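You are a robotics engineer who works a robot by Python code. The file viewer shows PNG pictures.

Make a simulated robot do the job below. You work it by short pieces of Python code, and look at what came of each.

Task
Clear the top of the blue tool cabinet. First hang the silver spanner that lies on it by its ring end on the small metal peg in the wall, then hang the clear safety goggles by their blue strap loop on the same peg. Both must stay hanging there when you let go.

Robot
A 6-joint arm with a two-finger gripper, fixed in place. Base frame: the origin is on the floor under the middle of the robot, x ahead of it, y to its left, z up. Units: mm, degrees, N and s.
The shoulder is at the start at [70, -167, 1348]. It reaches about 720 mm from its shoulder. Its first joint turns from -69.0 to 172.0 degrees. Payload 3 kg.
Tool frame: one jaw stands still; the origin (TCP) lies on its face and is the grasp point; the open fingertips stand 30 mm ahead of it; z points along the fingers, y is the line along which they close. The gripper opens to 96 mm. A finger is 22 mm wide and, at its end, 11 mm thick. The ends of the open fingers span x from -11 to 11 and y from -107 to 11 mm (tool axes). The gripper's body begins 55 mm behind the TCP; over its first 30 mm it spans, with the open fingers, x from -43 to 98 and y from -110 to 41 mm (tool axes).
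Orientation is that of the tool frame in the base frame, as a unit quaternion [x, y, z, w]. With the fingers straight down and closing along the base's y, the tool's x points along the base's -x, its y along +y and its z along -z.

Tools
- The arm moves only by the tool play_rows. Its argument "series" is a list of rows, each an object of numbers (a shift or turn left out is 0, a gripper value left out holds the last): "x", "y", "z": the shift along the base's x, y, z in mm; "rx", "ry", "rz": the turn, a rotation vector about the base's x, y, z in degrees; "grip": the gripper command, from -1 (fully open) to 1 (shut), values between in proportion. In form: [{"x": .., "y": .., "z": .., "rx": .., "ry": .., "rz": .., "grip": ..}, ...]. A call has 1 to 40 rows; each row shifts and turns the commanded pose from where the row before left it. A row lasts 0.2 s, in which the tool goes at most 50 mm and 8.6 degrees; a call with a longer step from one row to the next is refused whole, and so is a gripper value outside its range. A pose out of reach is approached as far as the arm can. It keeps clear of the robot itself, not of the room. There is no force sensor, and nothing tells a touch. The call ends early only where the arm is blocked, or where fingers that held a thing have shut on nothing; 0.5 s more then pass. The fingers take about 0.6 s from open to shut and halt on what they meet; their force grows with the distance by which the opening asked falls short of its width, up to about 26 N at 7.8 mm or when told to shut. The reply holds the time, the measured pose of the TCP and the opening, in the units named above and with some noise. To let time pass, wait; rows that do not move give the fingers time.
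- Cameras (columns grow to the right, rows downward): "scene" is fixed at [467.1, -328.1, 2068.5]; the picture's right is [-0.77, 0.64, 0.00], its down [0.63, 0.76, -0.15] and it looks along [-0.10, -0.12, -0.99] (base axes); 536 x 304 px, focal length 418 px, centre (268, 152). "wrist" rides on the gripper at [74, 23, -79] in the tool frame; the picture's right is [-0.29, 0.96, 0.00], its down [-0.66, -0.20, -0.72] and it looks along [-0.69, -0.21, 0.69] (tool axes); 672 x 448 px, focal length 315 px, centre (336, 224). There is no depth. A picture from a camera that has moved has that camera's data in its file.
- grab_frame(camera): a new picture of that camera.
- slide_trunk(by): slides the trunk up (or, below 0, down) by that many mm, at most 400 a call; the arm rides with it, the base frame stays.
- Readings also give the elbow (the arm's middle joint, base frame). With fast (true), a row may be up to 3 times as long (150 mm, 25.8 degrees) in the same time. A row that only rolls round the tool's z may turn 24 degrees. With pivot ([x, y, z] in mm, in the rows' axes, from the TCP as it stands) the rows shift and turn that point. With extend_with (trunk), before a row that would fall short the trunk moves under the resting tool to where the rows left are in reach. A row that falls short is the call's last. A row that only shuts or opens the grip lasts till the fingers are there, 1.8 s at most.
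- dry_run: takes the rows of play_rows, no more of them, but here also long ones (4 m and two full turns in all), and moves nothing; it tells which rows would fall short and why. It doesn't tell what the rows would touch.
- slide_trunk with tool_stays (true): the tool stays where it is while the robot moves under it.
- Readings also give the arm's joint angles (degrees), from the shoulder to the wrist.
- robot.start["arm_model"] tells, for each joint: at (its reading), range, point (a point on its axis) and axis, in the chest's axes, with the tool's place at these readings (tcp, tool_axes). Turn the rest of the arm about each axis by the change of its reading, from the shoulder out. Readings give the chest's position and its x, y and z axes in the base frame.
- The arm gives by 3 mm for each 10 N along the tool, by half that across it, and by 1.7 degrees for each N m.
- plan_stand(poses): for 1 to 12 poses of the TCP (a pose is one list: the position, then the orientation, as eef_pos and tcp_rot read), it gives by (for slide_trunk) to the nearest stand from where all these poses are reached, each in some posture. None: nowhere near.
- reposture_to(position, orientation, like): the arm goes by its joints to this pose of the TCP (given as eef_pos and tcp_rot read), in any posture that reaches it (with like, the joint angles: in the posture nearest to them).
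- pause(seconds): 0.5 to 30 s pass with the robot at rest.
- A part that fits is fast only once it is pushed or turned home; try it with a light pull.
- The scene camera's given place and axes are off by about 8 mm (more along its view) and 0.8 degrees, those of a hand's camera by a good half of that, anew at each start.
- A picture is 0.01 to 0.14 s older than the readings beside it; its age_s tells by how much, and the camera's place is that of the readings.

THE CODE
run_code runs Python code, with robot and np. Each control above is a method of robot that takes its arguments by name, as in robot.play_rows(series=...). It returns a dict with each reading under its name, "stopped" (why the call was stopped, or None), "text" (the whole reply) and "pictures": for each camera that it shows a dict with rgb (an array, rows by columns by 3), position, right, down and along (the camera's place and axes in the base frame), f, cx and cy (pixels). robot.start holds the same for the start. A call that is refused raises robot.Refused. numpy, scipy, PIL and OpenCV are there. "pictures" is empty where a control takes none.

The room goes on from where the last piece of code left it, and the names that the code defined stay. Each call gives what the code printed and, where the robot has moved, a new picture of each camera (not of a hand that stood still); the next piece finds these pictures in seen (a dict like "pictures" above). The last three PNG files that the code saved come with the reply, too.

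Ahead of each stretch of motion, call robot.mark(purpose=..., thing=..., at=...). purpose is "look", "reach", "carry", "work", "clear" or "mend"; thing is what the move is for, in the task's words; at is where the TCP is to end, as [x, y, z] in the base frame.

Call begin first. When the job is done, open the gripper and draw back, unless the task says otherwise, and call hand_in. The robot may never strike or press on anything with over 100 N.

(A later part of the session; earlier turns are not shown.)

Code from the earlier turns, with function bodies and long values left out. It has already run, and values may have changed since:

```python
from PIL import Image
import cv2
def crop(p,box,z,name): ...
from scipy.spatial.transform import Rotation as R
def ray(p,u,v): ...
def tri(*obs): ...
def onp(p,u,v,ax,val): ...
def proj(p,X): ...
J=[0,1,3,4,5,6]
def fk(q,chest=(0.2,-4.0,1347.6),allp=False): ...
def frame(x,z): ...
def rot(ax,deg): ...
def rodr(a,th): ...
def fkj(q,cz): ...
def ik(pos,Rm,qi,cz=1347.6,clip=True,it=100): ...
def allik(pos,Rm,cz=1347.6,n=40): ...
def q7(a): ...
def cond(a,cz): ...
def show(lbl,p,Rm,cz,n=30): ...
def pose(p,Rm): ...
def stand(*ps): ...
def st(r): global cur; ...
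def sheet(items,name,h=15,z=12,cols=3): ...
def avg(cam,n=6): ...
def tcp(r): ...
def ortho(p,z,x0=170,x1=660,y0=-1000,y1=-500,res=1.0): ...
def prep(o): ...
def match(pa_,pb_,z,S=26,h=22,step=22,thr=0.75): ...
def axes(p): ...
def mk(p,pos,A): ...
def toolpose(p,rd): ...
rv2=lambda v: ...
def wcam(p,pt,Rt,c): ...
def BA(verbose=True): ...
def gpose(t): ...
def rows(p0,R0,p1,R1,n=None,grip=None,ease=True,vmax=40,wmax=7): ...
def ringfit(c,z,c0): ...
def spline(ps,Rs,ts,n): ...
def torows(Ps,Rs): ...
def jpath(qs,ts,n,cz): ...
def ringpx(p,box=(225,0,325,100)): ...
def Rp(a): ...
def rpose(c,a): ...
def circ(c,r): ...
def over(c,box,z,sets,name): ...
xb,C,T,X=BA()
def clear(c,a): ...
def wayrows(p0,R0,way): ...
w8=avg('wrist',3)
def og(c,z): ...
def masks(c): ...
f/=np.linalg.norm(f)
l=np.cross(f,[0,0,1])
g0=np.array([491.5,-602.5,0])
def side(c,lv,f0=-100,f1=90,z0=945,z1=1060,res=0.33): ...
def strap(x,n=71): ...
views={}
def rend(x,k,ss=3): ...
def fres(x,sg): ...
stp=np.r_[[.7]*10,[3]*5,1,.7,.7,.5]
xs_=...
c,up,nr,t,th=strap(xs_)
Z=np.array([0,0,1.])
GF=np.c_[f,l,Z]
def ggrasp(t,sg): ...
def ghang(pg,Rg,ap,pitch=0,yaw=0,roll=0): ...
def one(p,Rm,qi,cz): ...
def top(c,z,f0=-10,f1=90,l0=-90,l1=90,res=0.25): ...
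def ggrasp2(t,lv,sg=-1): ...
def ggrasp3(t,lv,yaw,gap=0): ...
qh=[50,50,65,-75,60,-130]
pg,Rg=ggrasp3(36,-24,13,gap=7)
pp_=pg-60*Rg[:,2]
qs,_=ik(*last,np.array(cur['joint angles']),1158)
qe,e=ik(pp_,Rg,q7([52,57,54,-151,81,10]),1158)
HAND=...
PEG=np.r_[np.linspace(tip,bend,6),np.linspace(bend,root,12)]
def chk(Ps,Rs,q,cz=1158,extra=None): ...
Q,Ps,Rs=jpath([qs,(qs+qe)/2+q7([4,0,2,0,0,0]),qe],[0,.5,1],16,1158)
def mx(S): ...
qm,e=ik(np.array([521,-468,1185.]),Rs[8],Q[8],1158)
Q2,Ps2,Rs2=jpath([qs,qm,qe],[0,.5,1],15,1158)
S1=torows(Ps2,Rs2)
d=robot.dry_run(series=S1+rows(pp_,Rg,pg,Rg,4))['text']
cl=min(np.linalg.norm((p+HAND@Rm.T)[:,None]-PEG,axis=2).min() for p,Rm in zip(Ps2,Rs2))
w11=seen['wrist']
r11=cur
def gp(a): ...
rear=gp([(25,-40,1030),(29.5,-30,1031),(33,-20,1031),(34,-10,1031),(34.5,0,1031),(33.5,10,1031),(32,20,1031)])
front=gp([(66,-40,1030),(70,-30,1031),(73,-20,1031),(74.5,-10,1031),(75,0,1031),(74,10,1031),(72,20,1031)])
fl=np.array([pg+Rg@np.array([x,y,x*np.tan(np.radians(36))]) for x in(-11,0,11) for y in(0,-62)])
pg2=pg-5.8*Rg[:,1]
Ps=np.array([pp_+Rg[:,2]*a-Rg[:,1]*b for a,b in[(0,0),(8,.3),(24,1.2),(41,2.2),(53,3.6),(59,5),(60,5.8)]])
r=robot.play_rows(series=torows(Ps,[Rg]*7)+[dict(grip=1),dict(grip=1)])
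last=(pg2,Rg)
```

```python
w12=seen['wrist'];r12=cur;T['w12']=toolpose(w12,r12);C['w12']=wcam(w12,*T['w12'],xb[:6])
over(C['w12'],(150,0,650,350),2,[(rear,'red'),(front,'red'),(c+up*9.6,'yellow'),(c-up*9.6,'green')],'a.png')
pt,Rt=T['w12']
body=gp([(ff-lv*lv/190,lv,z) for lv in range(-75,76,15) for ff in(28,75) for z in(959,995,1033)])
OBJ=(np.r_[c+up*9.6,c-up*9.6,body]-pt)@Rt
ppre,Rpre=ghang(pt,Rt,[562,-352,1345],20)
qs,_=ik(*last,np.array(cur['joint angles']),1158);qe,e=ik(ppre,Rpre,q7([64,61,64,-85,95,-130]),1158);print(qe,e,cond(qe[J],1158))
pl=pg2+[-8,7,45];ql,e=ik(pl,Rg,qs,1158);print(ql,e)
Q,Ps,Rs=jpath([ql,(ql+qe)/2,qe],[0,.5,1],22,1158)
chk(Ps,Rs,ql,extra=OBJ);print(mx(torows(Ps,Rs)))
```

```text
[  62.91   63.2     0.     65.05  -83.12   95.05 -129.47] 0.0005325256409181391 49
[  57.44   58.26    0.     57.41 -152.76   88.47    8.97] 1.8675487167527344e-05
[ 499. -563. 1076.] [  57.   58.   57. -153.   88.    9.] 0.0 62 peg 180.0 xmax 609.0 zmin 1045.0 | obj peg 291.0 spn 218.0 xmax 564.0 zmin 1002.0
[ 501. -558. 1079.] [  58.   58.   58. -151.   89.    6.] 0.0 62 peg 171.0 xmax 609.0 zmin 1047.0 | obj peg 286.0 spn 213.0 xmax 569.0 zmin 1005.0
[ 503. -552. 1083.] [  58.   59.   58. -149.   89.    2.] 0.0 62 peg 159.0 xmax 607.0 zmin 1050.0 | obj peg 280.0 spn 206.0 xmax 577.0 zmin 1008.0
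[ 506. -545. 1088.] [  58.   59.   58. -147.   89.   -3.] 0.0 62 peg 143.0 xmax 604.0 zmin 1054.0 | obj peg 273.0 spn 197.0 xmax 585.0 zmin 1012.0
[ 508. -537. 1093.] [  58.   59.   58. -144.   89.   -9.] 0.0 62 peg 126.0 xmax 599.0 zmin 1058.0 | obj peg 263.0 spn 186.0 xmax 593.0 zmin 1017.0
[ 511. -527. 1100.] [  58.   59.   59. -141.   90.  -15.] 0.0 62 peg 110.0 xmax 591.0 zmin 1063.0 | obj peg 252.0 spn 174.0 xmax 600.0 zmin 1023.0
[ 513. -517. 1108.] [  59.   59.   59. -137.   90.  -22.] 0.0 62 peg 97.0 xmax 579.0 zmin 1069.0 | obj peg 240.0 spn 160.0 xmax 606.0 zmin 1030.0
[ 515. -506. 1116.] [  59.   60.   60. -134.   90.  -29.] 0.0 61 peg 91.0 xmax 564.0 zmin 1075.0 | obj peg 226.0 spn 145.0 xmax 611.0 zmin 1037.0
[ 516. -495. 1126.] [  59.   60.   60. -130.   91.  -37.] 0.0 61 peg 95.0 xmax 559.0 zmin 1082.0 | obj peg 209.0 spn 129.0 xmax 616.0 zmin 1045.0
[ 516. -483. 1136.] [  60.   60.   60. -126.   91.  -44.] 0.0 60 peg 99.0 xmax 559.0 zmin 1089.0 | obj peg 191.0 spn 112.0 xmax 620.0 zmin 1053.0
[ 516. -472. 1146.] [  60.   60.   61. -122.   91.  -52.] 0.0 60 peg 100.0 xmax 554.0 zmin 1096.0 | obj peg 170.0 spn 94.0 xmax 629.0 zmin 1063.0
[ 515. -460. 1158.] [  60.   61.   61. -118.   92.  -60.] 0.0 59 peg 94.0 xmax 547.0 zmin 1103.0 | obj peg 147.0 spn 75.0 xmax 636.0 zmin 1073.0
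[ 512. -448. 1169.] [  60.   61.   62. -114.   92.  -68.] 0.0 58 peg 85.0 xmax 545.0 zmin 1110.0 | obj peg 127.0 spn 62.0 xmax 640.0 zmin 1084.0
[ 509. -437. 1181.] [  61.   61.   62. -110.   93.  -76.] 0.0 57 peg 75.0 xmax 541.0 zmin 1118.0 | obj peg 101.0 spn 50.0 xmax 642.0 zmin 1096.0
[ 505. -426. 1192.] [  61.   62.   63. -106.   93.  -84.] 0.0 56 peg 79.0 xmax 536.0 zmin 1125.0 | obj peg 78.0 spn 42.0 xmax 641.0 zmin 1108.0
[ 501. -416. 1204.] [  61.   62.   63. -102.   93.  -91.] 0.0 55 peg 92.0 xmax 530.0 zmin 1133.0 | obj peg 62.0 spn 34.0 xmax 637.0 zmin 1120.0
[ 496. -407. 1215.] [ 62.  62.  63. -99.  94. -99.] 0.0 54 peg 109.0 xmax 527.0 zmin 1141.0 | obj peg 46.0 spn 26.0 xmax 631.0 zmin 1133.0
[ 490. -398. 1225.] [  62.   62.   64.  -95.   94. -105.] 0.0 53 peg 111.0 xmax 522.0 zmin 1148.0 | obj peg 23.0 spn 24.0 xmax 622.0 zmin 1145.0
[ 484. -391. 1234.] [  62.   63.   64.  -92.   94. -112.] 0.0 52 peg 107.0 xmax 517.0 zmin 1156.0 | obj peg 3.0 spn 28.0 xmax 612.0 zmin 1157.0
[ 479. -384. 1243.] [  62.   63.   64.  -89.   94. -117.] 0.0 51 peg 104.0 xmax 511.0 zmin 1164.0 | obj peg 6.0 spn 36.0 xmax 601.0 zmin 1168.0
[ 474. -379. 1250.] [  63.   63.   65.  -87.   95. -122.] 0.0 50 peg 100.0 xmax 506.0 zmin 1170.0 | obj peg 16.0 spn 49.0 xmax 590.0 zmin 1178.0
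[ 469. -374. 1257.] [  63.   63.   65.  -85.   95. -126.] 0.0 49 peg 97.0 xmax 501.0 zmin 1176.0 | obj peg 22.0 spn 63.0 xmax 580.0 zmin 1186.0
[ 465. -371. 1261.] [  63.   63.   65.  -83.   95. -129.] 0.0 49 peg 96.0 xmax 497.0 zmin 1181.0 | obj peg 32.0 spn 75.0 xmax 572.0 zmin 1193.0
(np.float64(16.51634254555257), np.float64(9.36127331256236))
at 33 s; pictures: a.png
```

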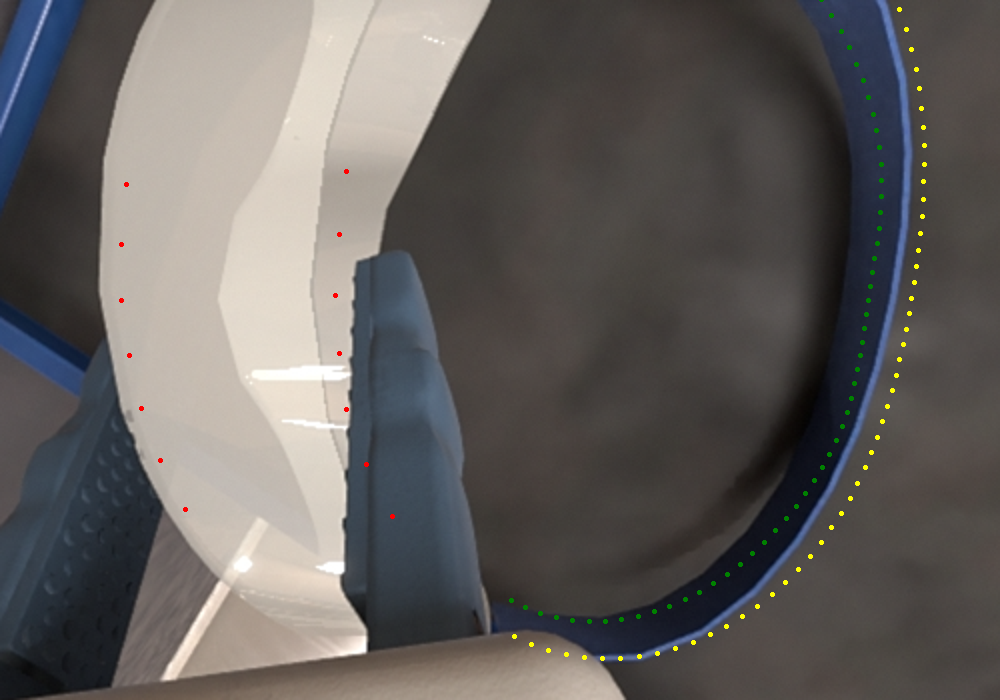

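```python
robot.mark(purpose='carry',thing='clear safety goggles',at=[float(v) for v in pl])
r=robot.play_rows(series=rows(pg2,Rg,pl,Rg,4));st(r);last=(pl,Rg)
```

```text
{'stopped': None, 't': 34.0, 'eef_pos': [496.9, -562.5, 1076.1], 'tcp_rot': [0.881, -0.358, 0.285, 0.118], 'gripper_width': 45.8, 'joint angles': [57.0, 58.6, 0.0, 59.0, -152.6, 89.4, 9.6], 'chest position': [1.0, -3.3, 1157.7]}
at 34 s; pictures: scene, wrist
```

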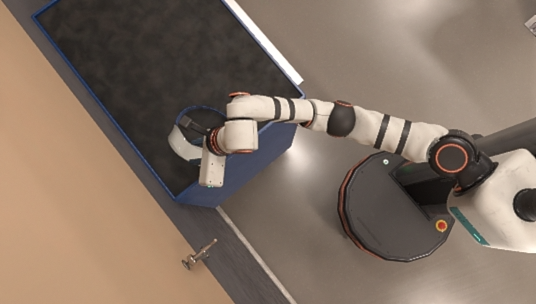

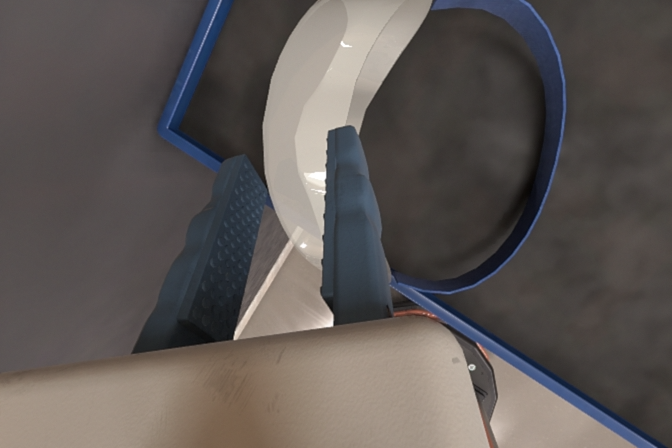

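```python
w13=seen['wrist'];sc13=seen['scene'];r13=cur;T['w13']=toolpose(w13,r13);C['w13']=wcam(w13,*T['w13'],xb[:6])
def scam(p): o=dict(C['sc']);o['rgb']=p['rgb'];return o
sets=[(rear,'red'),(front,'red'),(c+up*9.6,'yellow'),(c-up*9.6,'green')]
over(C['w13'],(150,0,650,350),2,sets,'a.png')
over(scam(sc13),(150,90,250,190),9,sets,'b.png')
crop(w13,(200,100,420,320),5,'c.png')
pt,Rt=T['w13']
print(np.array([(pt+Rt@np.array(a)-g0)@GF for a in[(11,0,30),(-11,0,30),(11,-45.8,30),(-11,-45.8,30)]]))
```

```text
[[  31.87   -4.49 1057.94]
 [  27.8   -21.83 1045.03]
 [  76.49  -14.82 1057.76]
 [  72.42  -32.16 1044.85]]
at 34 s; pictures: a.png, b.png, c.png
```

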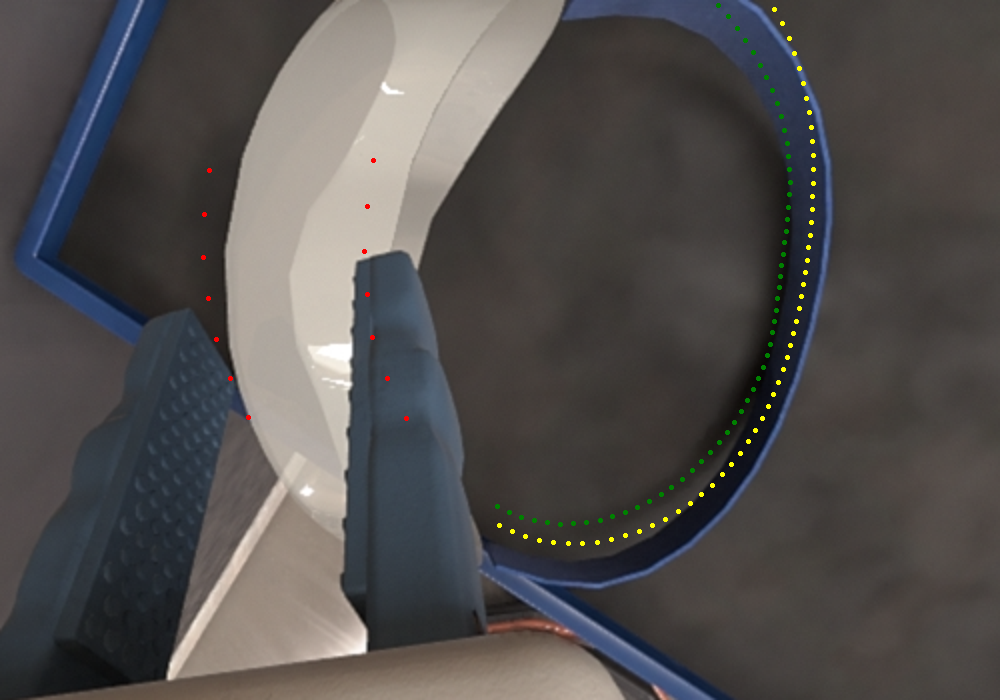

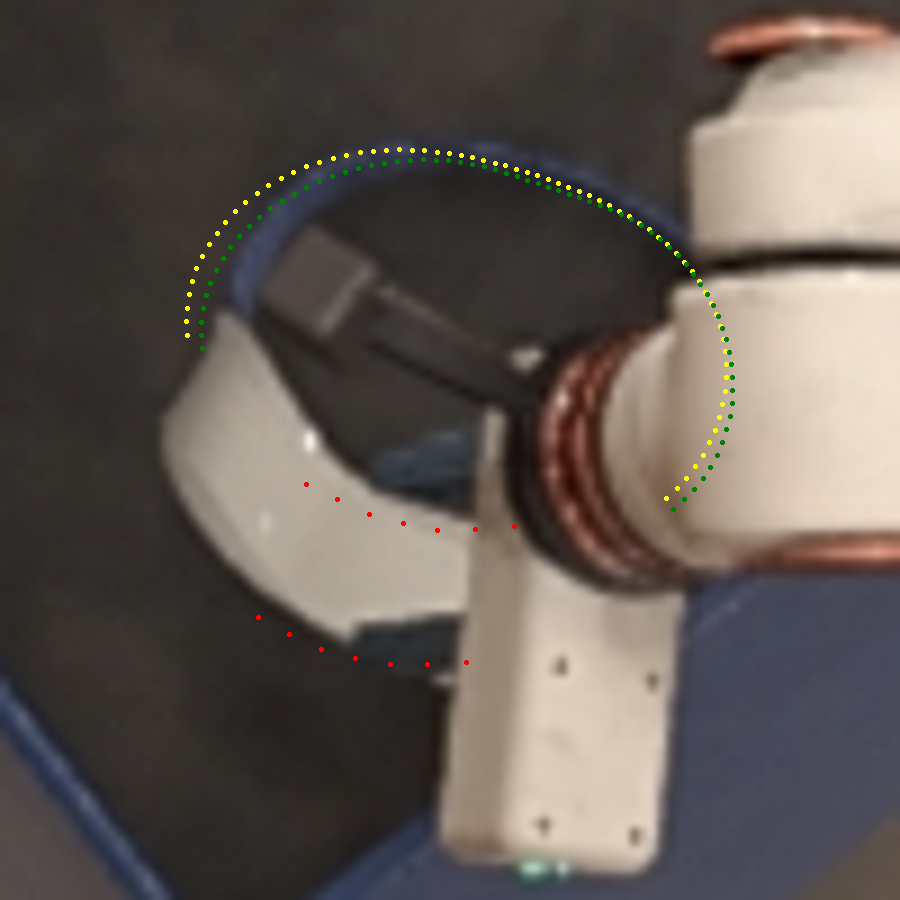

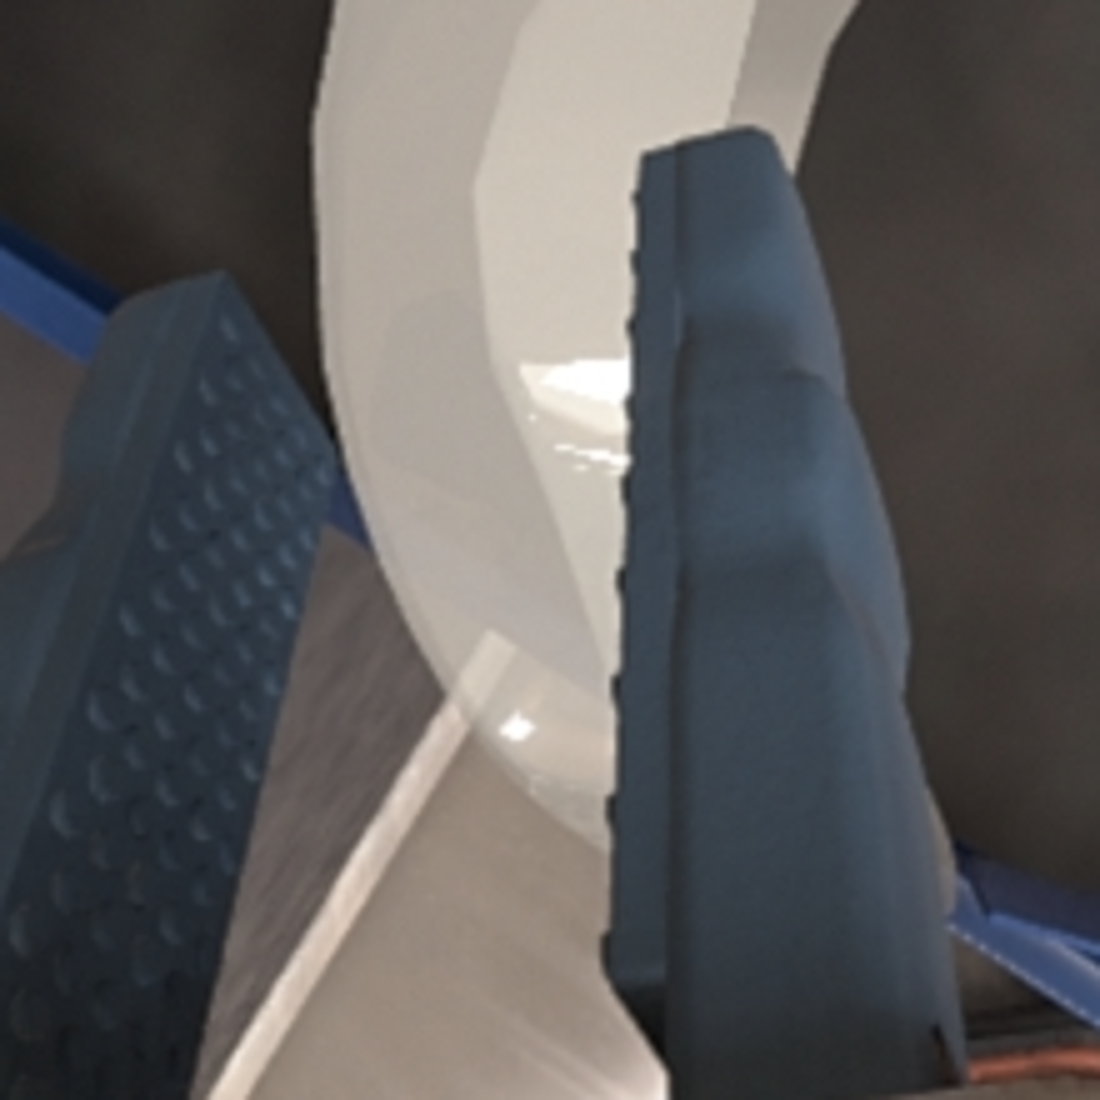

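```python
import time
time.sleep(1.5)
g=robot.grab_frame(camera='wrist');w14=g['pictures']['wrist'];sc14=robot.grab_frame(camera='scene')['pictures']['scene']
Image.fromarray(w14['rgb']).save('a.png');over(scam(sc14),(150,90,250,190),9,sets,'b.png')
```

```text
at 35 s; pictures: a.png, b.png
```

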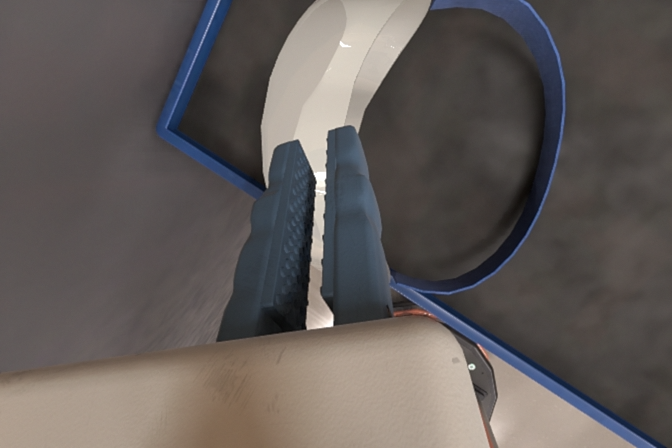

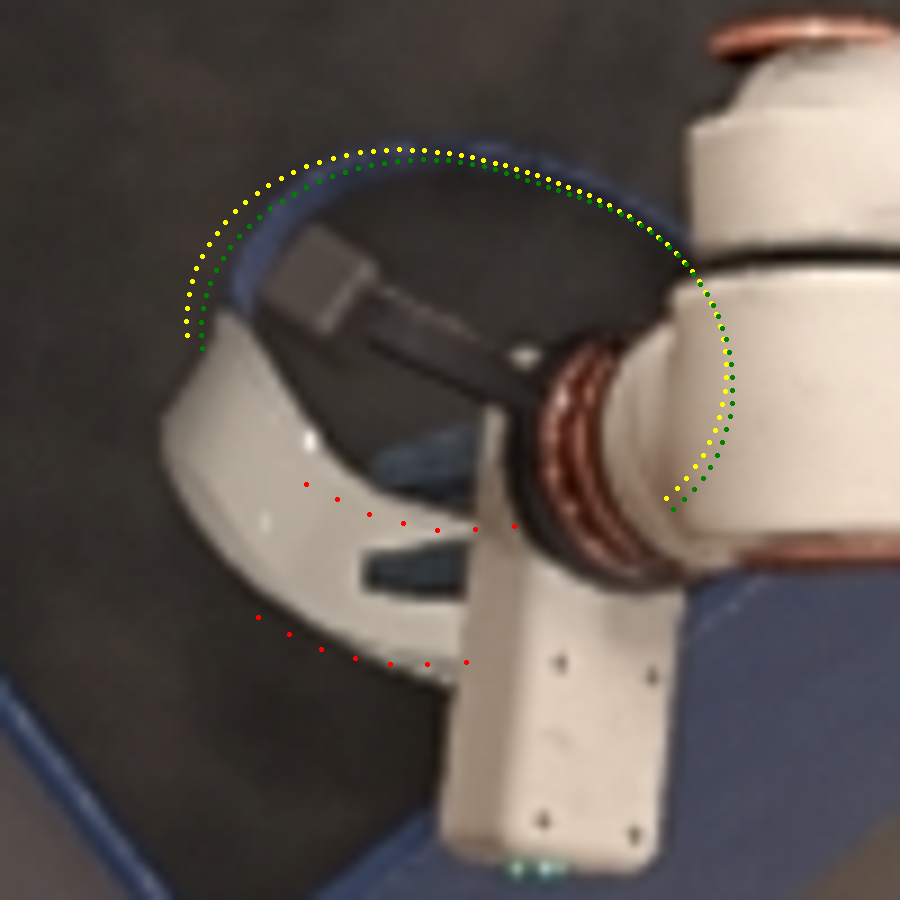

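```python
def mkview(k,c_,model=None,rad=40):
    g=np.asarray(c_['rgb']).astype(np.float32);br=g[...,2]-g[...,0];b=np.clip((br/(g.mean(2)+10)+0.08)/0.42,0,1)
    body=cv2.dilate(((g.mean(2)>112)&(g[...,0]>g[...,2])).astype(np.uint8),np.ones((5,5)))>0
    fing=cv2.dilate(cv2.erode((((g[...,1]-g[...,0])>0.48*br)&(br>6)).astype(np.uint8),np.ones((5,5))),np.ones((11,11)))>0
    wgt=~(body|fing);vv,uu=np.mgrid[:b.shape[0],:b.shape[1]]
    d=c_['along']+((uu-c_['cx'])/c_['f'])[...,None]*c_['right']+((vv-c_['cy'])/c_['f'])[...,None]*c_['down'];Pm=c_['position']+d*((959-c_['position'][2])/d[...,2:])
    wgt&=(Pm[...,1]<-522)&(Pm[...,0]>350)&(Pm[...,0]<630)&(Pm[...,1]>-760)
    ys,xs=np.where(wgt);bx=(xs.min(),ys.min(),xs.max()+1,ys.max()+1);C[k]=c_;views[k]=(b[bx[1]:bx[3],bx[0]:bx[2]],wgt[bx[1]:bx[3],bx[0]:bx[2]],bx)
for k in list(views)+['w11']: mkview(k,C[k])
for sg in (3,2,2,1.2,1.2):
    r0=fres(xs_,sg);Jm=np.array([(fres(xs_+np.eye(19)[i]*stp[i],sg)-fres(xs_-np.eye(19)[i]*stp[i],sg))/2 for i in range(19)]).T
    xs_-=stp*np.linalg.solve(Jm.T@Jm+1e-3*np.eye(19),Jm.T@r0)
print((r0**2).sum(),xs_);c,up,nr,t_,th=strap(xs_);hw=xs_[17]/2
GC=g0+54*f+1000*Z
def moved(cam,y):  # camera as seen from the goggles' old place
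    Rm=rv2(y[3:]);o=dict(cam);o['position']=GC+Rm.T@(cam['position']-GC-y[:3])
    for a in('right','down','along'):o[a]=Rm.T@cam[a]
    return o
def fitpose(cams,free,y0=None):
    y=np.zeros(6) if y0 is None else np.array(y0,float)
    for k,cm in cams.items(): mkview(k,cm)
    def F(y,sg):
        o=[]
        for k,cm in cams.items():
            C[k]=moved(cm,y);o.append(cv2.GaussianBlur((rend(xs_,k)-views[k][0])*views[k][1],(0,0),sg)[::2,::2].ravel());C[k]=cm
        return np.concatenate(o)
    for sg in (10,10,10,6,6,4,4,2,2,1.5,1.5):
        r0=F(y,sg);Jm=np.array([(F(y+np.eye(6)[i]*.6,sg)-F(y-np.eye(6)[i]*.6,sg))/1.2 for i in free]).T
        y[free]-=np.linalg.solve(Jm.T@Jm+1e-3*np.eye(len(free)),Jm.T@r0)
    for k in cams: views.pop(k)
    return y,(r0**2).sum()
y13,e=fitpose({'w13':C['w13'],'sc13':scam(sc14)},[0,1,5],[-5,5,0,0,0,-5]);print(y13,e)
y12,e=fitpose({'w12':C['w12']},[0,1,2,3,4,5]);print(y12,e,y12[:3]@GF,y12[3:]@GF)
sets=[(rear,'red'),(front,'red'),(c+up*hw,'yellow'),(c-up*hw,'green')]
over(moved(C['w13'],y13),(150,0,650,350),2,sets,'a.png')
for nm,ob in dict(nf=[('w11',274,101),('w1',114.5,170.5),('w0',199,189)],nr=[('w11',334,100),('w1',130.5,151),('w0',174,177.5)]).items():
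    x,e=tri(*[(C[k],a,b) for k,a,b in ob]);print(nm,(x-g0)@GF,e)
crop(w11,(220,0,400,240),4,'b.png');crop(w8,(525,150,672,310),6,'c.png')
```

```text
663.9435605510596 [ 63.11  66.78  74.58  80.42  77.79 969.38 970.15 976.18 988.93 995.82
  -2.46  -2.63  -2.54  -2.17  -3.58  -0.79  -0.97  21.44   2.03]
[-6.59  2.    0.    0.    0.   -7.54] 652.98914
[ 6.17 -7.17 -1.56  3.1   1.58 -5.2 ] 905.07434 [ 1.31  9.37 -1.56] [ 3.47  0.35 -5.2 ]
nf [ 67.79  -1.76 992.26] [1.3, 3.1, 3.1]
nr [ 27.62  -0.56 991.68] [4.8, 4.6, 4.3]
at 35 s; pictures: a.png, b.png, c.png
```

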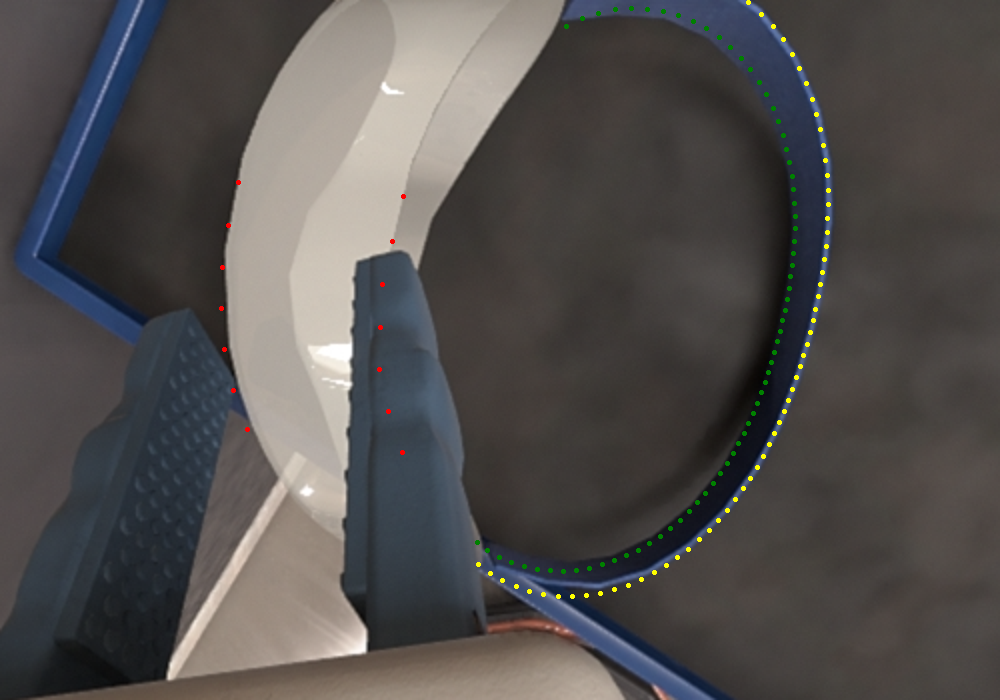

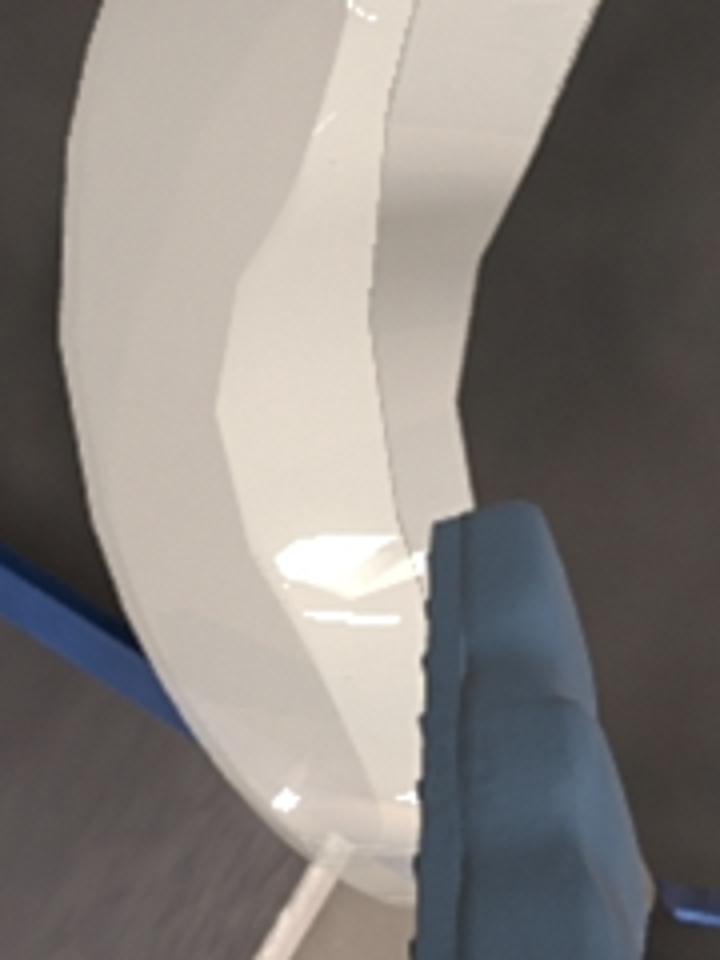

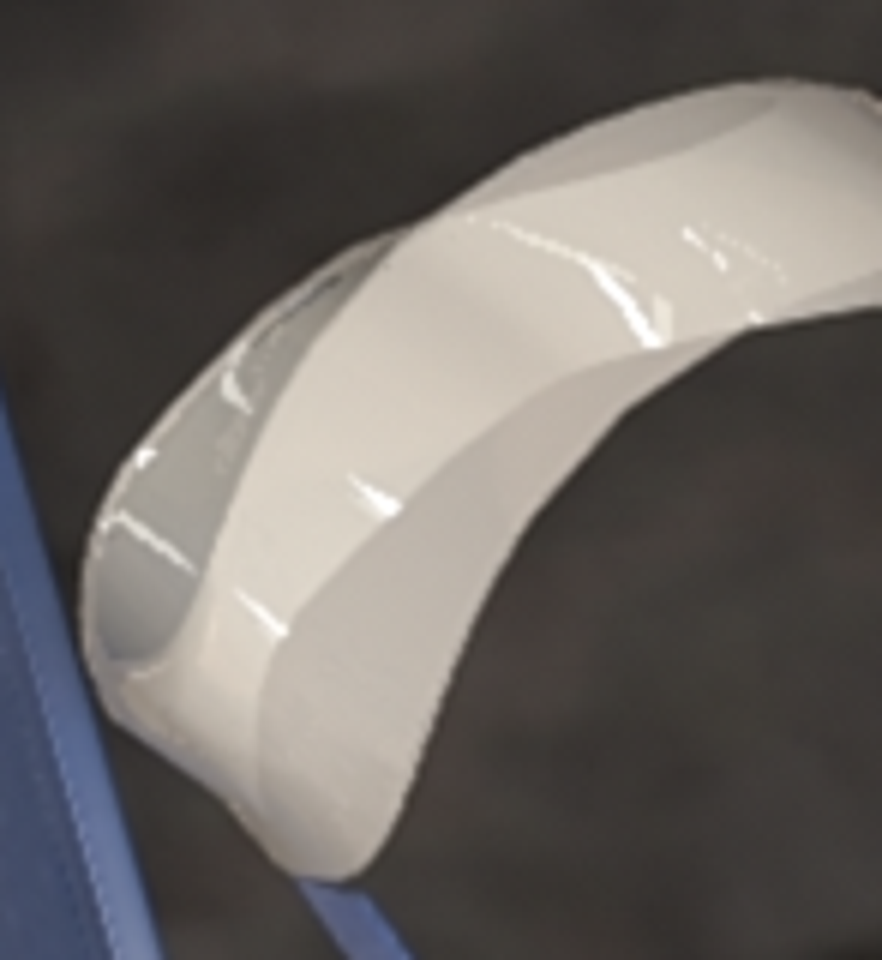

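```python
r=robot.pause(seconds=0.5);print(r['text']);cur=r
over(moved(C['w12'],y12),(150,0,650,350),2,sets,'a.png')
Image.fromarray(np.clip((w12['rgb'][60:350,150:380].astype(float)-130)*3,0,255).astype(np.uint8)).resize((920,1160),Image.BICUBIC).save('b.png')
```

```text
t: 35.2
eef_pos: [497.3, -562.3, 1077.0]
tcp_rot: [0.881, -0.358, 0.286, 0.117]
gripper_width: 0.0
joint angles: [57.0, 58.6, 0.0, 58.9, -152.5, 89.3, 9.5]
elbow: [199.2, -390.5, 1107.3]
trunk travel left (down, up): [-736.0, 204.0]
chest position: [0.9, -3.4, 1157.7]
chest axes: [[1.0, 0.0, -0.0007], [0.0, 1.0, 0.0029], [0.0007, -0.0029, 1.0]]
at 35 s; pictures: scene, wrist, a.png, b.png
```

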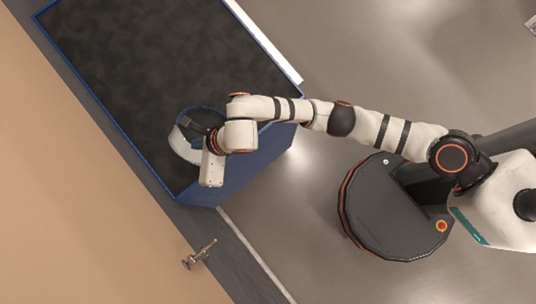

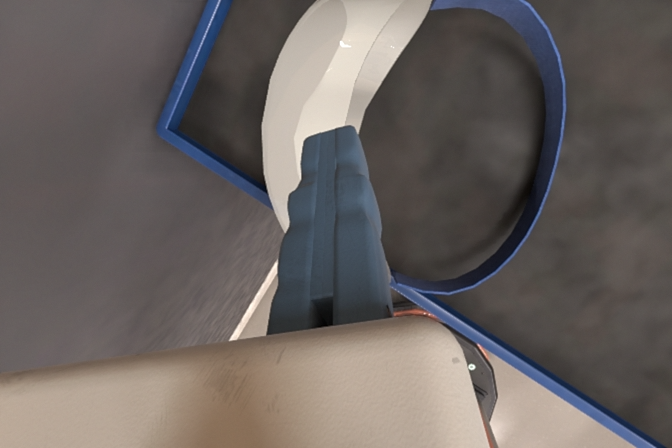

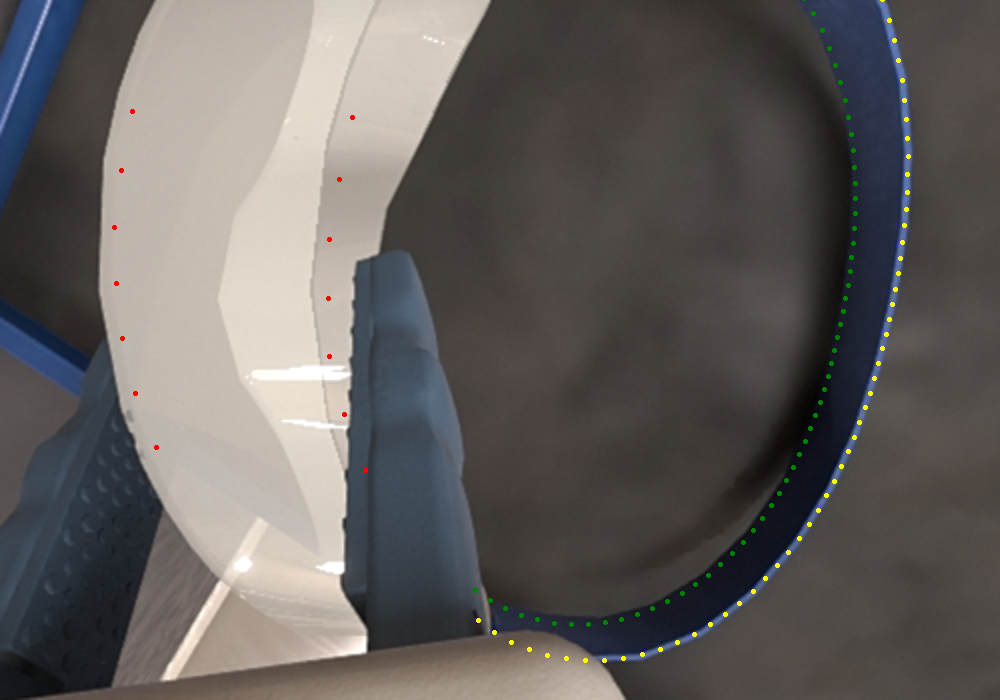

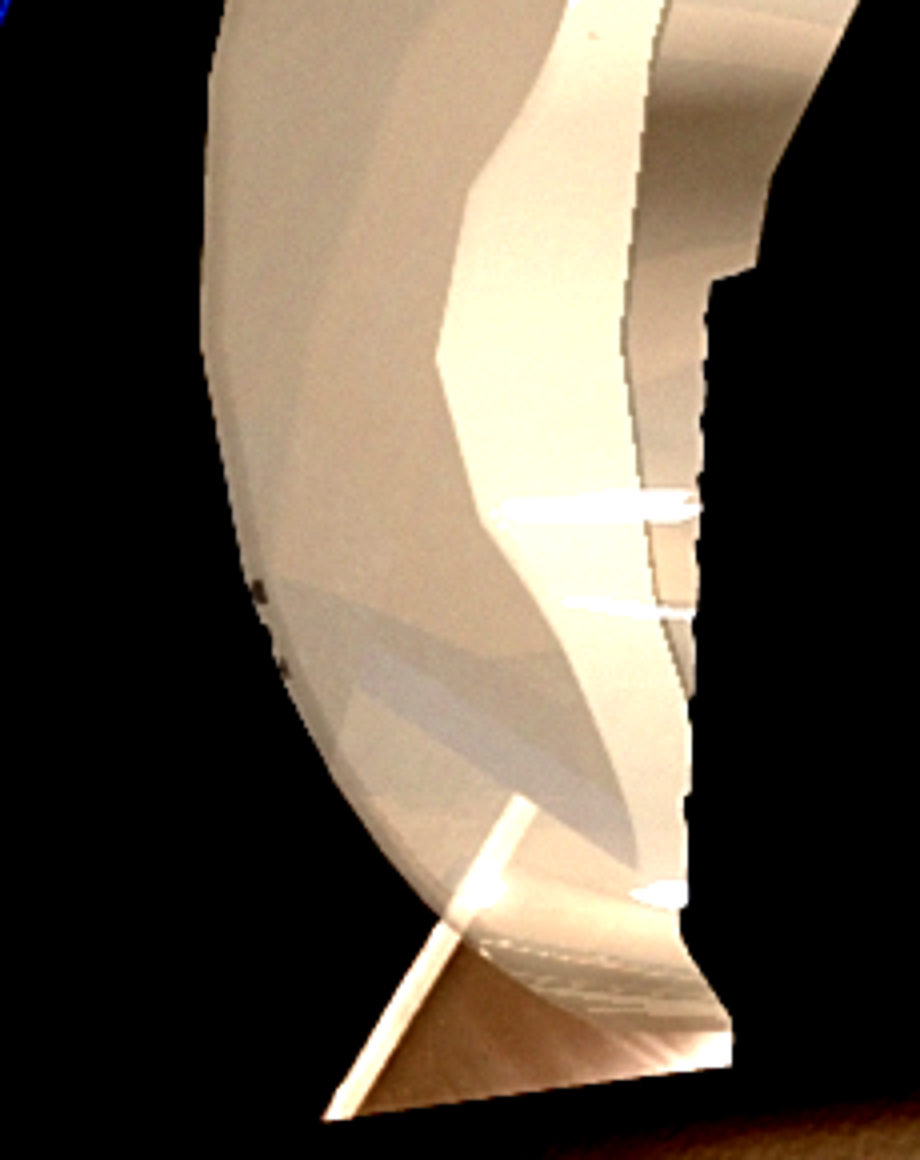

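```python
Ry=rv2(y13[3:]);mv=lambda Pw:(np.array(Pw)-GC)@Ry.T+GC+y13[:3]
f2=Ry@f;l2=Ry@l;g2=mv(g0+1000*Z)-1000*Z;GF2=np.c_[f2,l2,Z];apex2=mv(g0-82.2*f+969.4*Z-1*l)
H2=np.c_[[0,0,-1],[0,1,0],[-1,0,0]]@np.linalg.inv(GF2)
def ghang2(pg,Rg,ap,pitch=0,yaw=0,roll=0):
    H=rot([0,0,1],yaw)@rot([0,1,0],pitch)@rot([1,0,0],roll)@H2;return np.array(ap,float)+H@(pg-apex2),H@Rg
def deep(t,ltip,yaw,lean=11,ztip=988):
    a=np.radians(-yaw);n=f2*np.cos(a)+l2*np.sin(a);tg=np.cross(n,Z);le=np.radians(lean);n3=n*np.cos(le)-Z*np.sin(le);u3=Z*np.cos(le)+n*np.sin(le)
    z=tg*np.sin(np.radians(t))-u3*np.cos(np.radians(t));y=-n3
    lv=ltip-30*(z@l2);zz=ztip-30*z[2];cc=g2+l2*lv+zz*Z+f2*(55-lv*lv/175-(1031-zz)*.18)
    return cc+y*24,np.c_[np.cross(y,z),y,z]
for t,lt,yw in((36,-5,11),(42,-5,12),(48,-5,13),(36,-15,16),(42,-15,17),(36,-25,22),(30,-25,21)):
    pg,Rg=deep(t,lt,yw);ph,Rh2=ghang2(pg,Rg,[602,-350.5,1303],-5)
    print(t,lt,[one(pg,Rg,[60,55,45,-150,80,0],cz) for cz in(1220,1158)],'up',one(pg+40*Z-10*l2,Rg,[60,55,45,-150,80,0],1158),'hang',[one(ph,Rh2,qh,cz) for cz in(1158,1050)])
def sgrasp(theta,t,sg,ztip=None):
    i=np.argmin(abs(th-theta));cc=mv(c[i]);n=Ry@nr[i];tg=Ry@t_[i];u3=Ry@up[i];n=n-u3*(n@u3);n/=np.linalg.norm(n)
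    z=tg*np.sin(np.radians(t))-u3*np.cos(np.radians(t));y=sg*n;dd=min(14,cc[2]-961.5-11*abs(np.sin(np.radians(t))))
    return cc+y*1+z*(dd-30),np.c_[np.cross(y,z),y,z]
for theta in (-33,-45,-60,-75,-90):
  for t in (0,10,20):
    pg,Rg=sgrasp(theta,t,1);ph,Rh2=ghang2(pg,Rg,[602,-350.5,1303],-5)
    print('strap',theta,t,pg.round(),allik(pg,Rg,1158,20))
```

```text
36 -5 ['-(23)', '-(36)'] up -(45) hang ['-(45)', ([68, 47, 47, -75, 72, -168], 58)]
42 -5 ['-(7)', '-(9)'] up -(13) hang ['-(60)', '-(16)']
48 -5 ['-(1)', ([36, 59, 73, -162, 79, 26], 74)] up ([40, 60, 77, -162, 86, 24], 72) hang ['-(90)', '-(87)']
36 -15 [([39, 54, 62, -161, 80, 19], 72), ([47, 55, 63, -162, 88, 15], 70)] up ([52, 56, 67, -164, 95, 13], 70) hang ['-(55)', ([73, 47, 42, -80, 76, -172], 54)]
42 -15 [([31, 58, 69, -158, 75, 24], 75), ([39, 60, 71, -158, 83, 20], 71)] up ([43, 60, 74, -158, 90, 18], 70) hang ['-(73)', '-(43)']
36 -25 [([33, 58, 66, -153, 78, 16], 71), ([42, 60, 67, -154, 86, 12], 68)] up ([47, 60, 70, -155, 93, 11], 68) hang ['-(67)', '-(25)']
30 -25 [([42, 55, 58, -157, 83, 11], 67), ([51, 55, 59, -161, 92, 8], 66)] up ([56, 55, 63, -163, 99, 6], 67) hang ['-(56)', ([69, 49, 50, -81, 70, -170], 61)]
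strap -33 0 [ 395. -592.  992.] []
strap -33 10 [ 394. -588.  993.] [[-52, 120, 35, -41, 72, 40], [-46, 128, 58, 133, -64, -119], [56, 49, 50, 17, -110, -132], [59, 61, 40, -159, 104, 35]]
strap -33 20 [ 394. -583.  994.] [[-39, 118, 51, -63, 65, 55], [-33, 120, 78, 103, -62, -97], [41, 52, 69, 21, -109, -123], [43, 65, 56, -151, 102, 45]]
strap -45 0 [ 394. -576.  992.] [[-65, 133, 30, 161, -80, -123], [75, 46, 26, 10, -107, -126]]
strap -45 10 [ 395. -573.  993.] [[-50, 121, 38, -44, 74, 55], [-45, 129, 61, 132, -66, -103], [55, 48, 54, 17, -113, -118], [57, 61, 43, -159, 108, 49]]
strap -45 20 [ 395. -569.  994.] [[-42, 122, 50, -61, 68, 68], [-37, 125, 77, 109, -64, -86], [45, 48, 66, 14, -113, -113], [47, 62, 57, -158, 108, 56]]
strap -60 0 [ 400. -557.  997.] [[-58, 122, 29, -28, 82, 66], [-54, 132, 45, 153, -75, -98], [67, 59, 31, -161, 110, 64]]
strap -60 10 [ 401. -554.  997.] [[-52, 124, 38, -42, 77, 75], [-47, 133, 60, 136, -69, -85], [59, 58, 44, -163, 113, 68]]
strap -60 20 [ 402. -552.  996.] [[-50, 127, 45, -53, 74, 84], [-45, 134, 70, 123, -67, -73]]
strap -75 0 [ 412. -540. 1005.] [[-55, 123, 33, -29, 82, 90], [-51, 134, 49, 152, -74, -74], [66, 57, 35, -159, 113, 88]]
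strap -75 10 [ 414. -538. 1005.] [[-58, 128, 32, -35, 83, 94], [-54, 138, 51, 146, -75, -69]]
strap -75 20 [ 415. -536. 1004.] [[-62, 133, 29, -40, 85, 97], [-58, 142, 51, 141, -77, -64]]
strap -90 0 [ 429. -528. 1011.] [[-59, 126, 29, -24, 83, 113], [-55, 137, 43, 158, -77, -52], [72, 54, 31, -163, 112, 112]]
strap -90 10 [ 432. -527. 1011.] []
strap -90 20 [ 434. -526. 1010.] []
at 35 s; pictures: none, as the robot has not moved
```

```python
for t in (10,12,15):
    pg,Rg=sgrasp(-33,t,1);ph,Rh2=ghang2(pg,Rg,[602,-350.5,1303],-5);qq=[50,50,80,-110,50,-90]
    print(t,pg,one(pg,Rg,[55,60,45,-155,100,40],1158),one(pg+35*Z,Rg,[55,60,45,-155,100,40],1158),'pre',one(*ghang2(pg,Rg,[560,-350.5,1340],10),qq,1158),'hang',one(ph,Rh2,qq,1158),one(ph-70*Rh2[:,2]+8*Z,Rh2,qq,1158))
pg,Rg=sgrasp(-33,14,1)
ztop=lambda lv:np.interp(abs(lv),[0,40,55,65,72,77],[1033,1033,1028,1021,1012,1000])
BODY=gp([(ff-lv*lv/190-(1031-z)*.18,lv,z) for lv in range(-77,78,7) for ff in(34,44,55,65,75) for z in(ztop(lv),996,1992-ztop(lv))])
GOG=mv(np.r_[c+up*hw,c-up*hw,BODY])
def hclear(p,Rm,Pw,w=26):
    q=(Pw-p)@Rm;o=[]
    for lo,hi in(([-12,-w-13,-55],[12,13,30]),([-43,-110,-120],[98,41,-55])):
        o.append(np.linalg.norm(np.maximum(0,np.maximum(np.array(lo)-q,q-hi)),axis=1).min().round(1))
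    return o
pp_=pg+32*Z+6*Rg[:,1]
Rmid=R.from_matrix([last[1],Rg]).mean().as_matrix()
Ps,Rs=spline([last[0],[430,-578,1070],pp_],[last[1],Rmid,Rg],[0,.55,1],9)
q=np.array(cur['joint angles'])
for p,Rm in zip(Ps,Rs):
    q,e=ik(p,Rm,q,1158);print(p.round(),q[J].round(),round(e,1),hclear(p,Rm,GOG))
print(hclear(pg,Rg,GOG),[pg+Rg@np.array(a) for a in[(11,0,30),(-11,0,30),(-11,-37,30),(-11,11,30)]])
S1=torows(Ps,Rs)
for a in S1:a['grip']=0.5
print(mx(S1),robot.dry_run(series=S1+rows(pp_,Rg,pg,Rg,4))['text'])
```

```text
10 [ 394.24 -587.8   993.1 ] ([59, 61, 40, -159, 104, 35], 39) -(12) pre ([67, 57, 73, -107, 66, -90], 71) hang ([50, 54, 73, -90, 36, -108], 67) -(26)
12 [ 394.17 -586.96  993.32] ([55, 62, 44, -157, 104, 37], 43) ([63, 61, 43, -163, 109, 34], 42) pre ([67, 58, 72, -104, 65, -92], 70) hang ([50, 54, 71, -86, 37, -114], 70) -(27)
15 [ 394.05 -585.68  993.58] ([50, 63, 49, -154, 104, 40], 47) ([58, 63, 49, -160, 109, 37], 47) pre ([66, 58, 70, -100, 65, -96], 68) hang ([51, 53, 68, -80, 39, -121], 74) -(24)
[ 499. -563. 1076.] [  57.   58.   57. -153.   88.    9.] 0.0 [np.float64(11.7), np.float64(74.3)]
[ 489. -565. 1076.] [  57.   59.   58. -153.   91.   11.] 0.0 [np.float64(11.5), np.float64(77.6)]
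[ 475. -568. 1075.] [  56.   61.   59. -153.   93.   14.] 0.0 [np.float64(11.0), np.float64(81.7)]
[ 460. -572. 1074.] [  56.   62.   59. -152.   96.   18.] 0.0 [np.float64(10.3), np.float64(85.3)]
[ 443. -575. 1072.] [  56.   63.   59. -153.  100.   21.] 0.0 [np.float64(16.5), np.float64(86.9)]
[ 428. -578. 1069.] [  57.   64.   58. -154.  103.   25.] 0.0 [np.float64(28.3), np.float64(86.0)]
[ 414. -581. 1061.] [  57.   64.   56. -156.  106.   28.] 0.0 [np.float64(38.2), np.float64(76.5)]
[ 402. -584. 1048.] [  57.   64.   53. -157.  108.   32.] 0.0 [np.float64(31.6), np.float64(61.3)]
[ 394. -586. 1035.] [  57.   64.   51. -157.  108.   35.] 0.0 [np.float64(18.7), np.float64(46.2)]
[ 388. -587. 1026.] [  57.   64.   48. -158.  109.   37.] 0.0 [np.float64(9.4), np.float64(35.4)]
[np.float64(0.0), np.float64(4.2)] [array([ 394.69, -604.07,  967.08]), array([ 392.28, -582.86,  961.77]), array([ 429.05, -579.11,  960.05]), array([ 381.35, -583.97,  962.28])]
(np.float64(17.560474680877103), np.float64(6.774102266912133)) every row is in reach
at 35 s; pictures: scene, wrist
```

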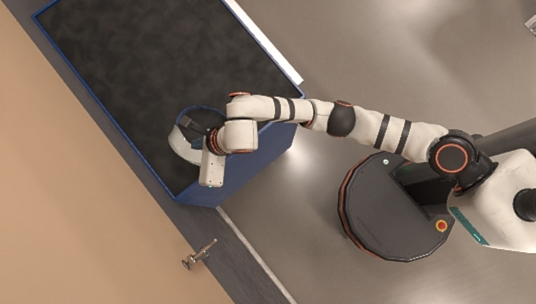

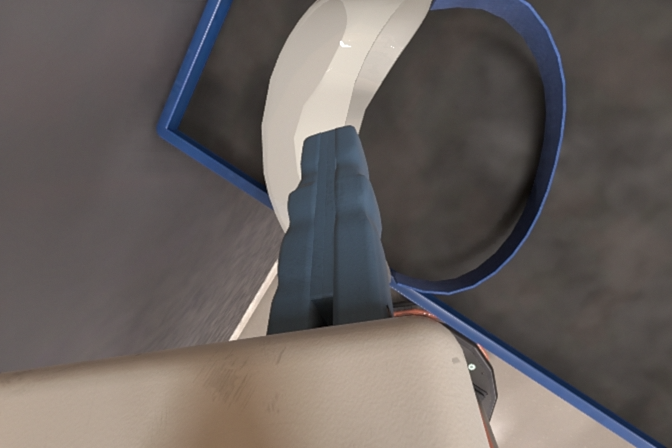

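```python
def sgrasp(theta,t):
    i=np.argmin(abs(th-theta));cc=mv(c[i]);n=Ry@nr[i];tg=Ry@t_[i]
    z=tg*np.sin(np.radians(t))-Z*np.cos(np.radians(t));dd=(cc[2]-961.0-11*np.sin(np.radians(t)))/np.cos(np.radians(t))
    return cc+n*1.2+z*(dd-30),np.c_[np.cross(n,z),n,z]
pg,Rg=sgrasp(-33,12);print(one(pg,Rg,[55,60,45,-155,100,40],1158),one(pg+35*Z,Rg,[55,60,45,-155,100,40],1158),hclear(pg,Rg,GOG))
pp_=pg+30*Z+7*Rg[:,1]
Rmid=R.from_matrix([last[1],Rg]).mean().as_matrix()
Ps,Rs=spline([last[0],[430,-578,1072],pp_],[last[1],Rmid,Rg],[0,.55,1],9)
S1=torows(Ps,Rs)
for a in S1:a['grip']=0.5
d=robot.dry_run(series=S1+rows(pp_,Rg,pg,Rg,4))['text'];cl=min(min(hclear(p,Rm,GOG)) for p,Rm in zip(Ps,Rs));print(mx(S1),d,cl)
if d.startswith('every') and cl>5:
    robot.mark(purpose='mend',thing='clear safety goggles',at=[float(v) for v in pg])
    r=robot.play_rows(series=S1);st(r);last=(pp_,Rg);print(pp_)
```

```text
([51, 64, 46, -151, 103, 39], 44) ([59, 64, 45, -157, 107, 36], 43) [np.float64(0.0), np.float64(8.8)]
(np.float64(19.22807214099804), np.float64(6.839533113809989)) every row is in reach 6.8
{'stopped': None, 't': 38.1, 'eef_pos': [386.0, -587.0, 1021.1], 'tcp_rot': [0.739, -0.666, 0.079, 0.071], 'gripper_width': 23.9, 'joint angles': [54.5, 66.0, 0.0, 48.7, -151.9, 107.6, 38.2], 'chest position': [0.6, -3.6, 1157.7]}
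[ 386.   -587.94 1022.63]
at 38 s; pictures: scene, wrist
```

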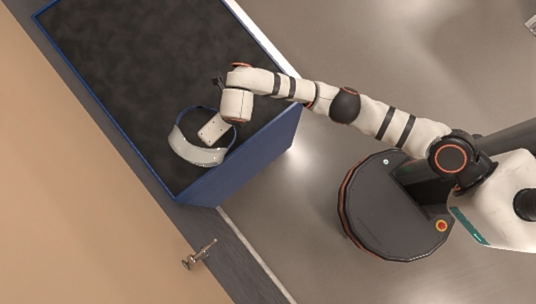

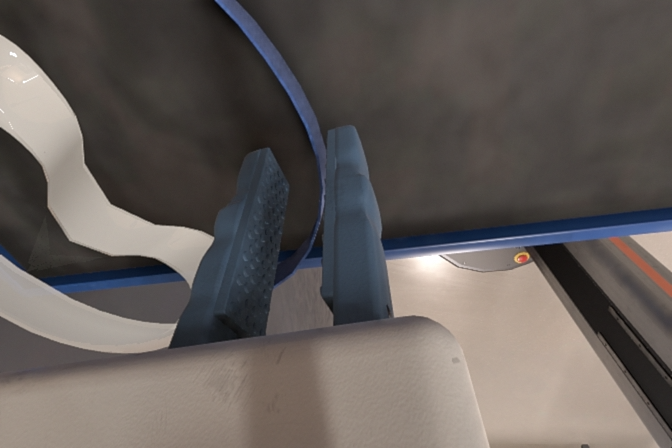

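```python
w15=seen['wrist'];sc15=seen['scene'];r15=cur;T['w15']=toolpose(w15,r15);C['w15']=wcam(w15,*T['w15'],xb[:6])
y15,e=fitpose({'w15':C['w15'],'sc15':scam(sc15),'w13':C['w13']},[0,1,5],y13);print(y15,y13,e)
over(C['w15'],(180,0,400,300),4,[(mv(c+up*hw),'yellow'),(mv(c-up*hw),'green'),(np.array([pg+Rg@np.array([x,0,z]) for x in(-11,0,11) for z in(10,)]),'red')],'a.png')
over(moved(C['w15'],y15),(180,0,400,300),4,[(c+up*hw,'yellow'),(c-up*hw,'green')],'b.png')
over(moved(scam(sc15),y15),(150,90,250,190),9,sets,'c.png')
for yy in (y13,y15):
    Pw=(c-GC)@rv2(yy[3:]).T+GC+yy[:3];q=(Pw-pg)@Rg;print(q[(abs(q[:,0])<14)&(q[:,1]>-20)][:,:2].round(1).tolist())
```

```text
[-5.72  1.21  0.    0.    0.   -8.4 ] [-6.59  2.    0.    0.    0.   -7.54] 2401.8071
[[-10.7, -2.1], [-7.1, -1.6], [-3.6, -1.3], [0.0, -1.2], [3.5, -1.3], [7.0, -1.5], [10.4, -1.9], [13.8, -2.4]]
[[-11.9, -2.9], [-8.3, -2.4], [-4.7, -2.0], [-1.2, -1.9], [2.4, -1.9], [5.8, -2.1], [9.3, -2.5], [12.7, -2.9]]
at 38 s; pictures: a.png, b.png, c.png
```

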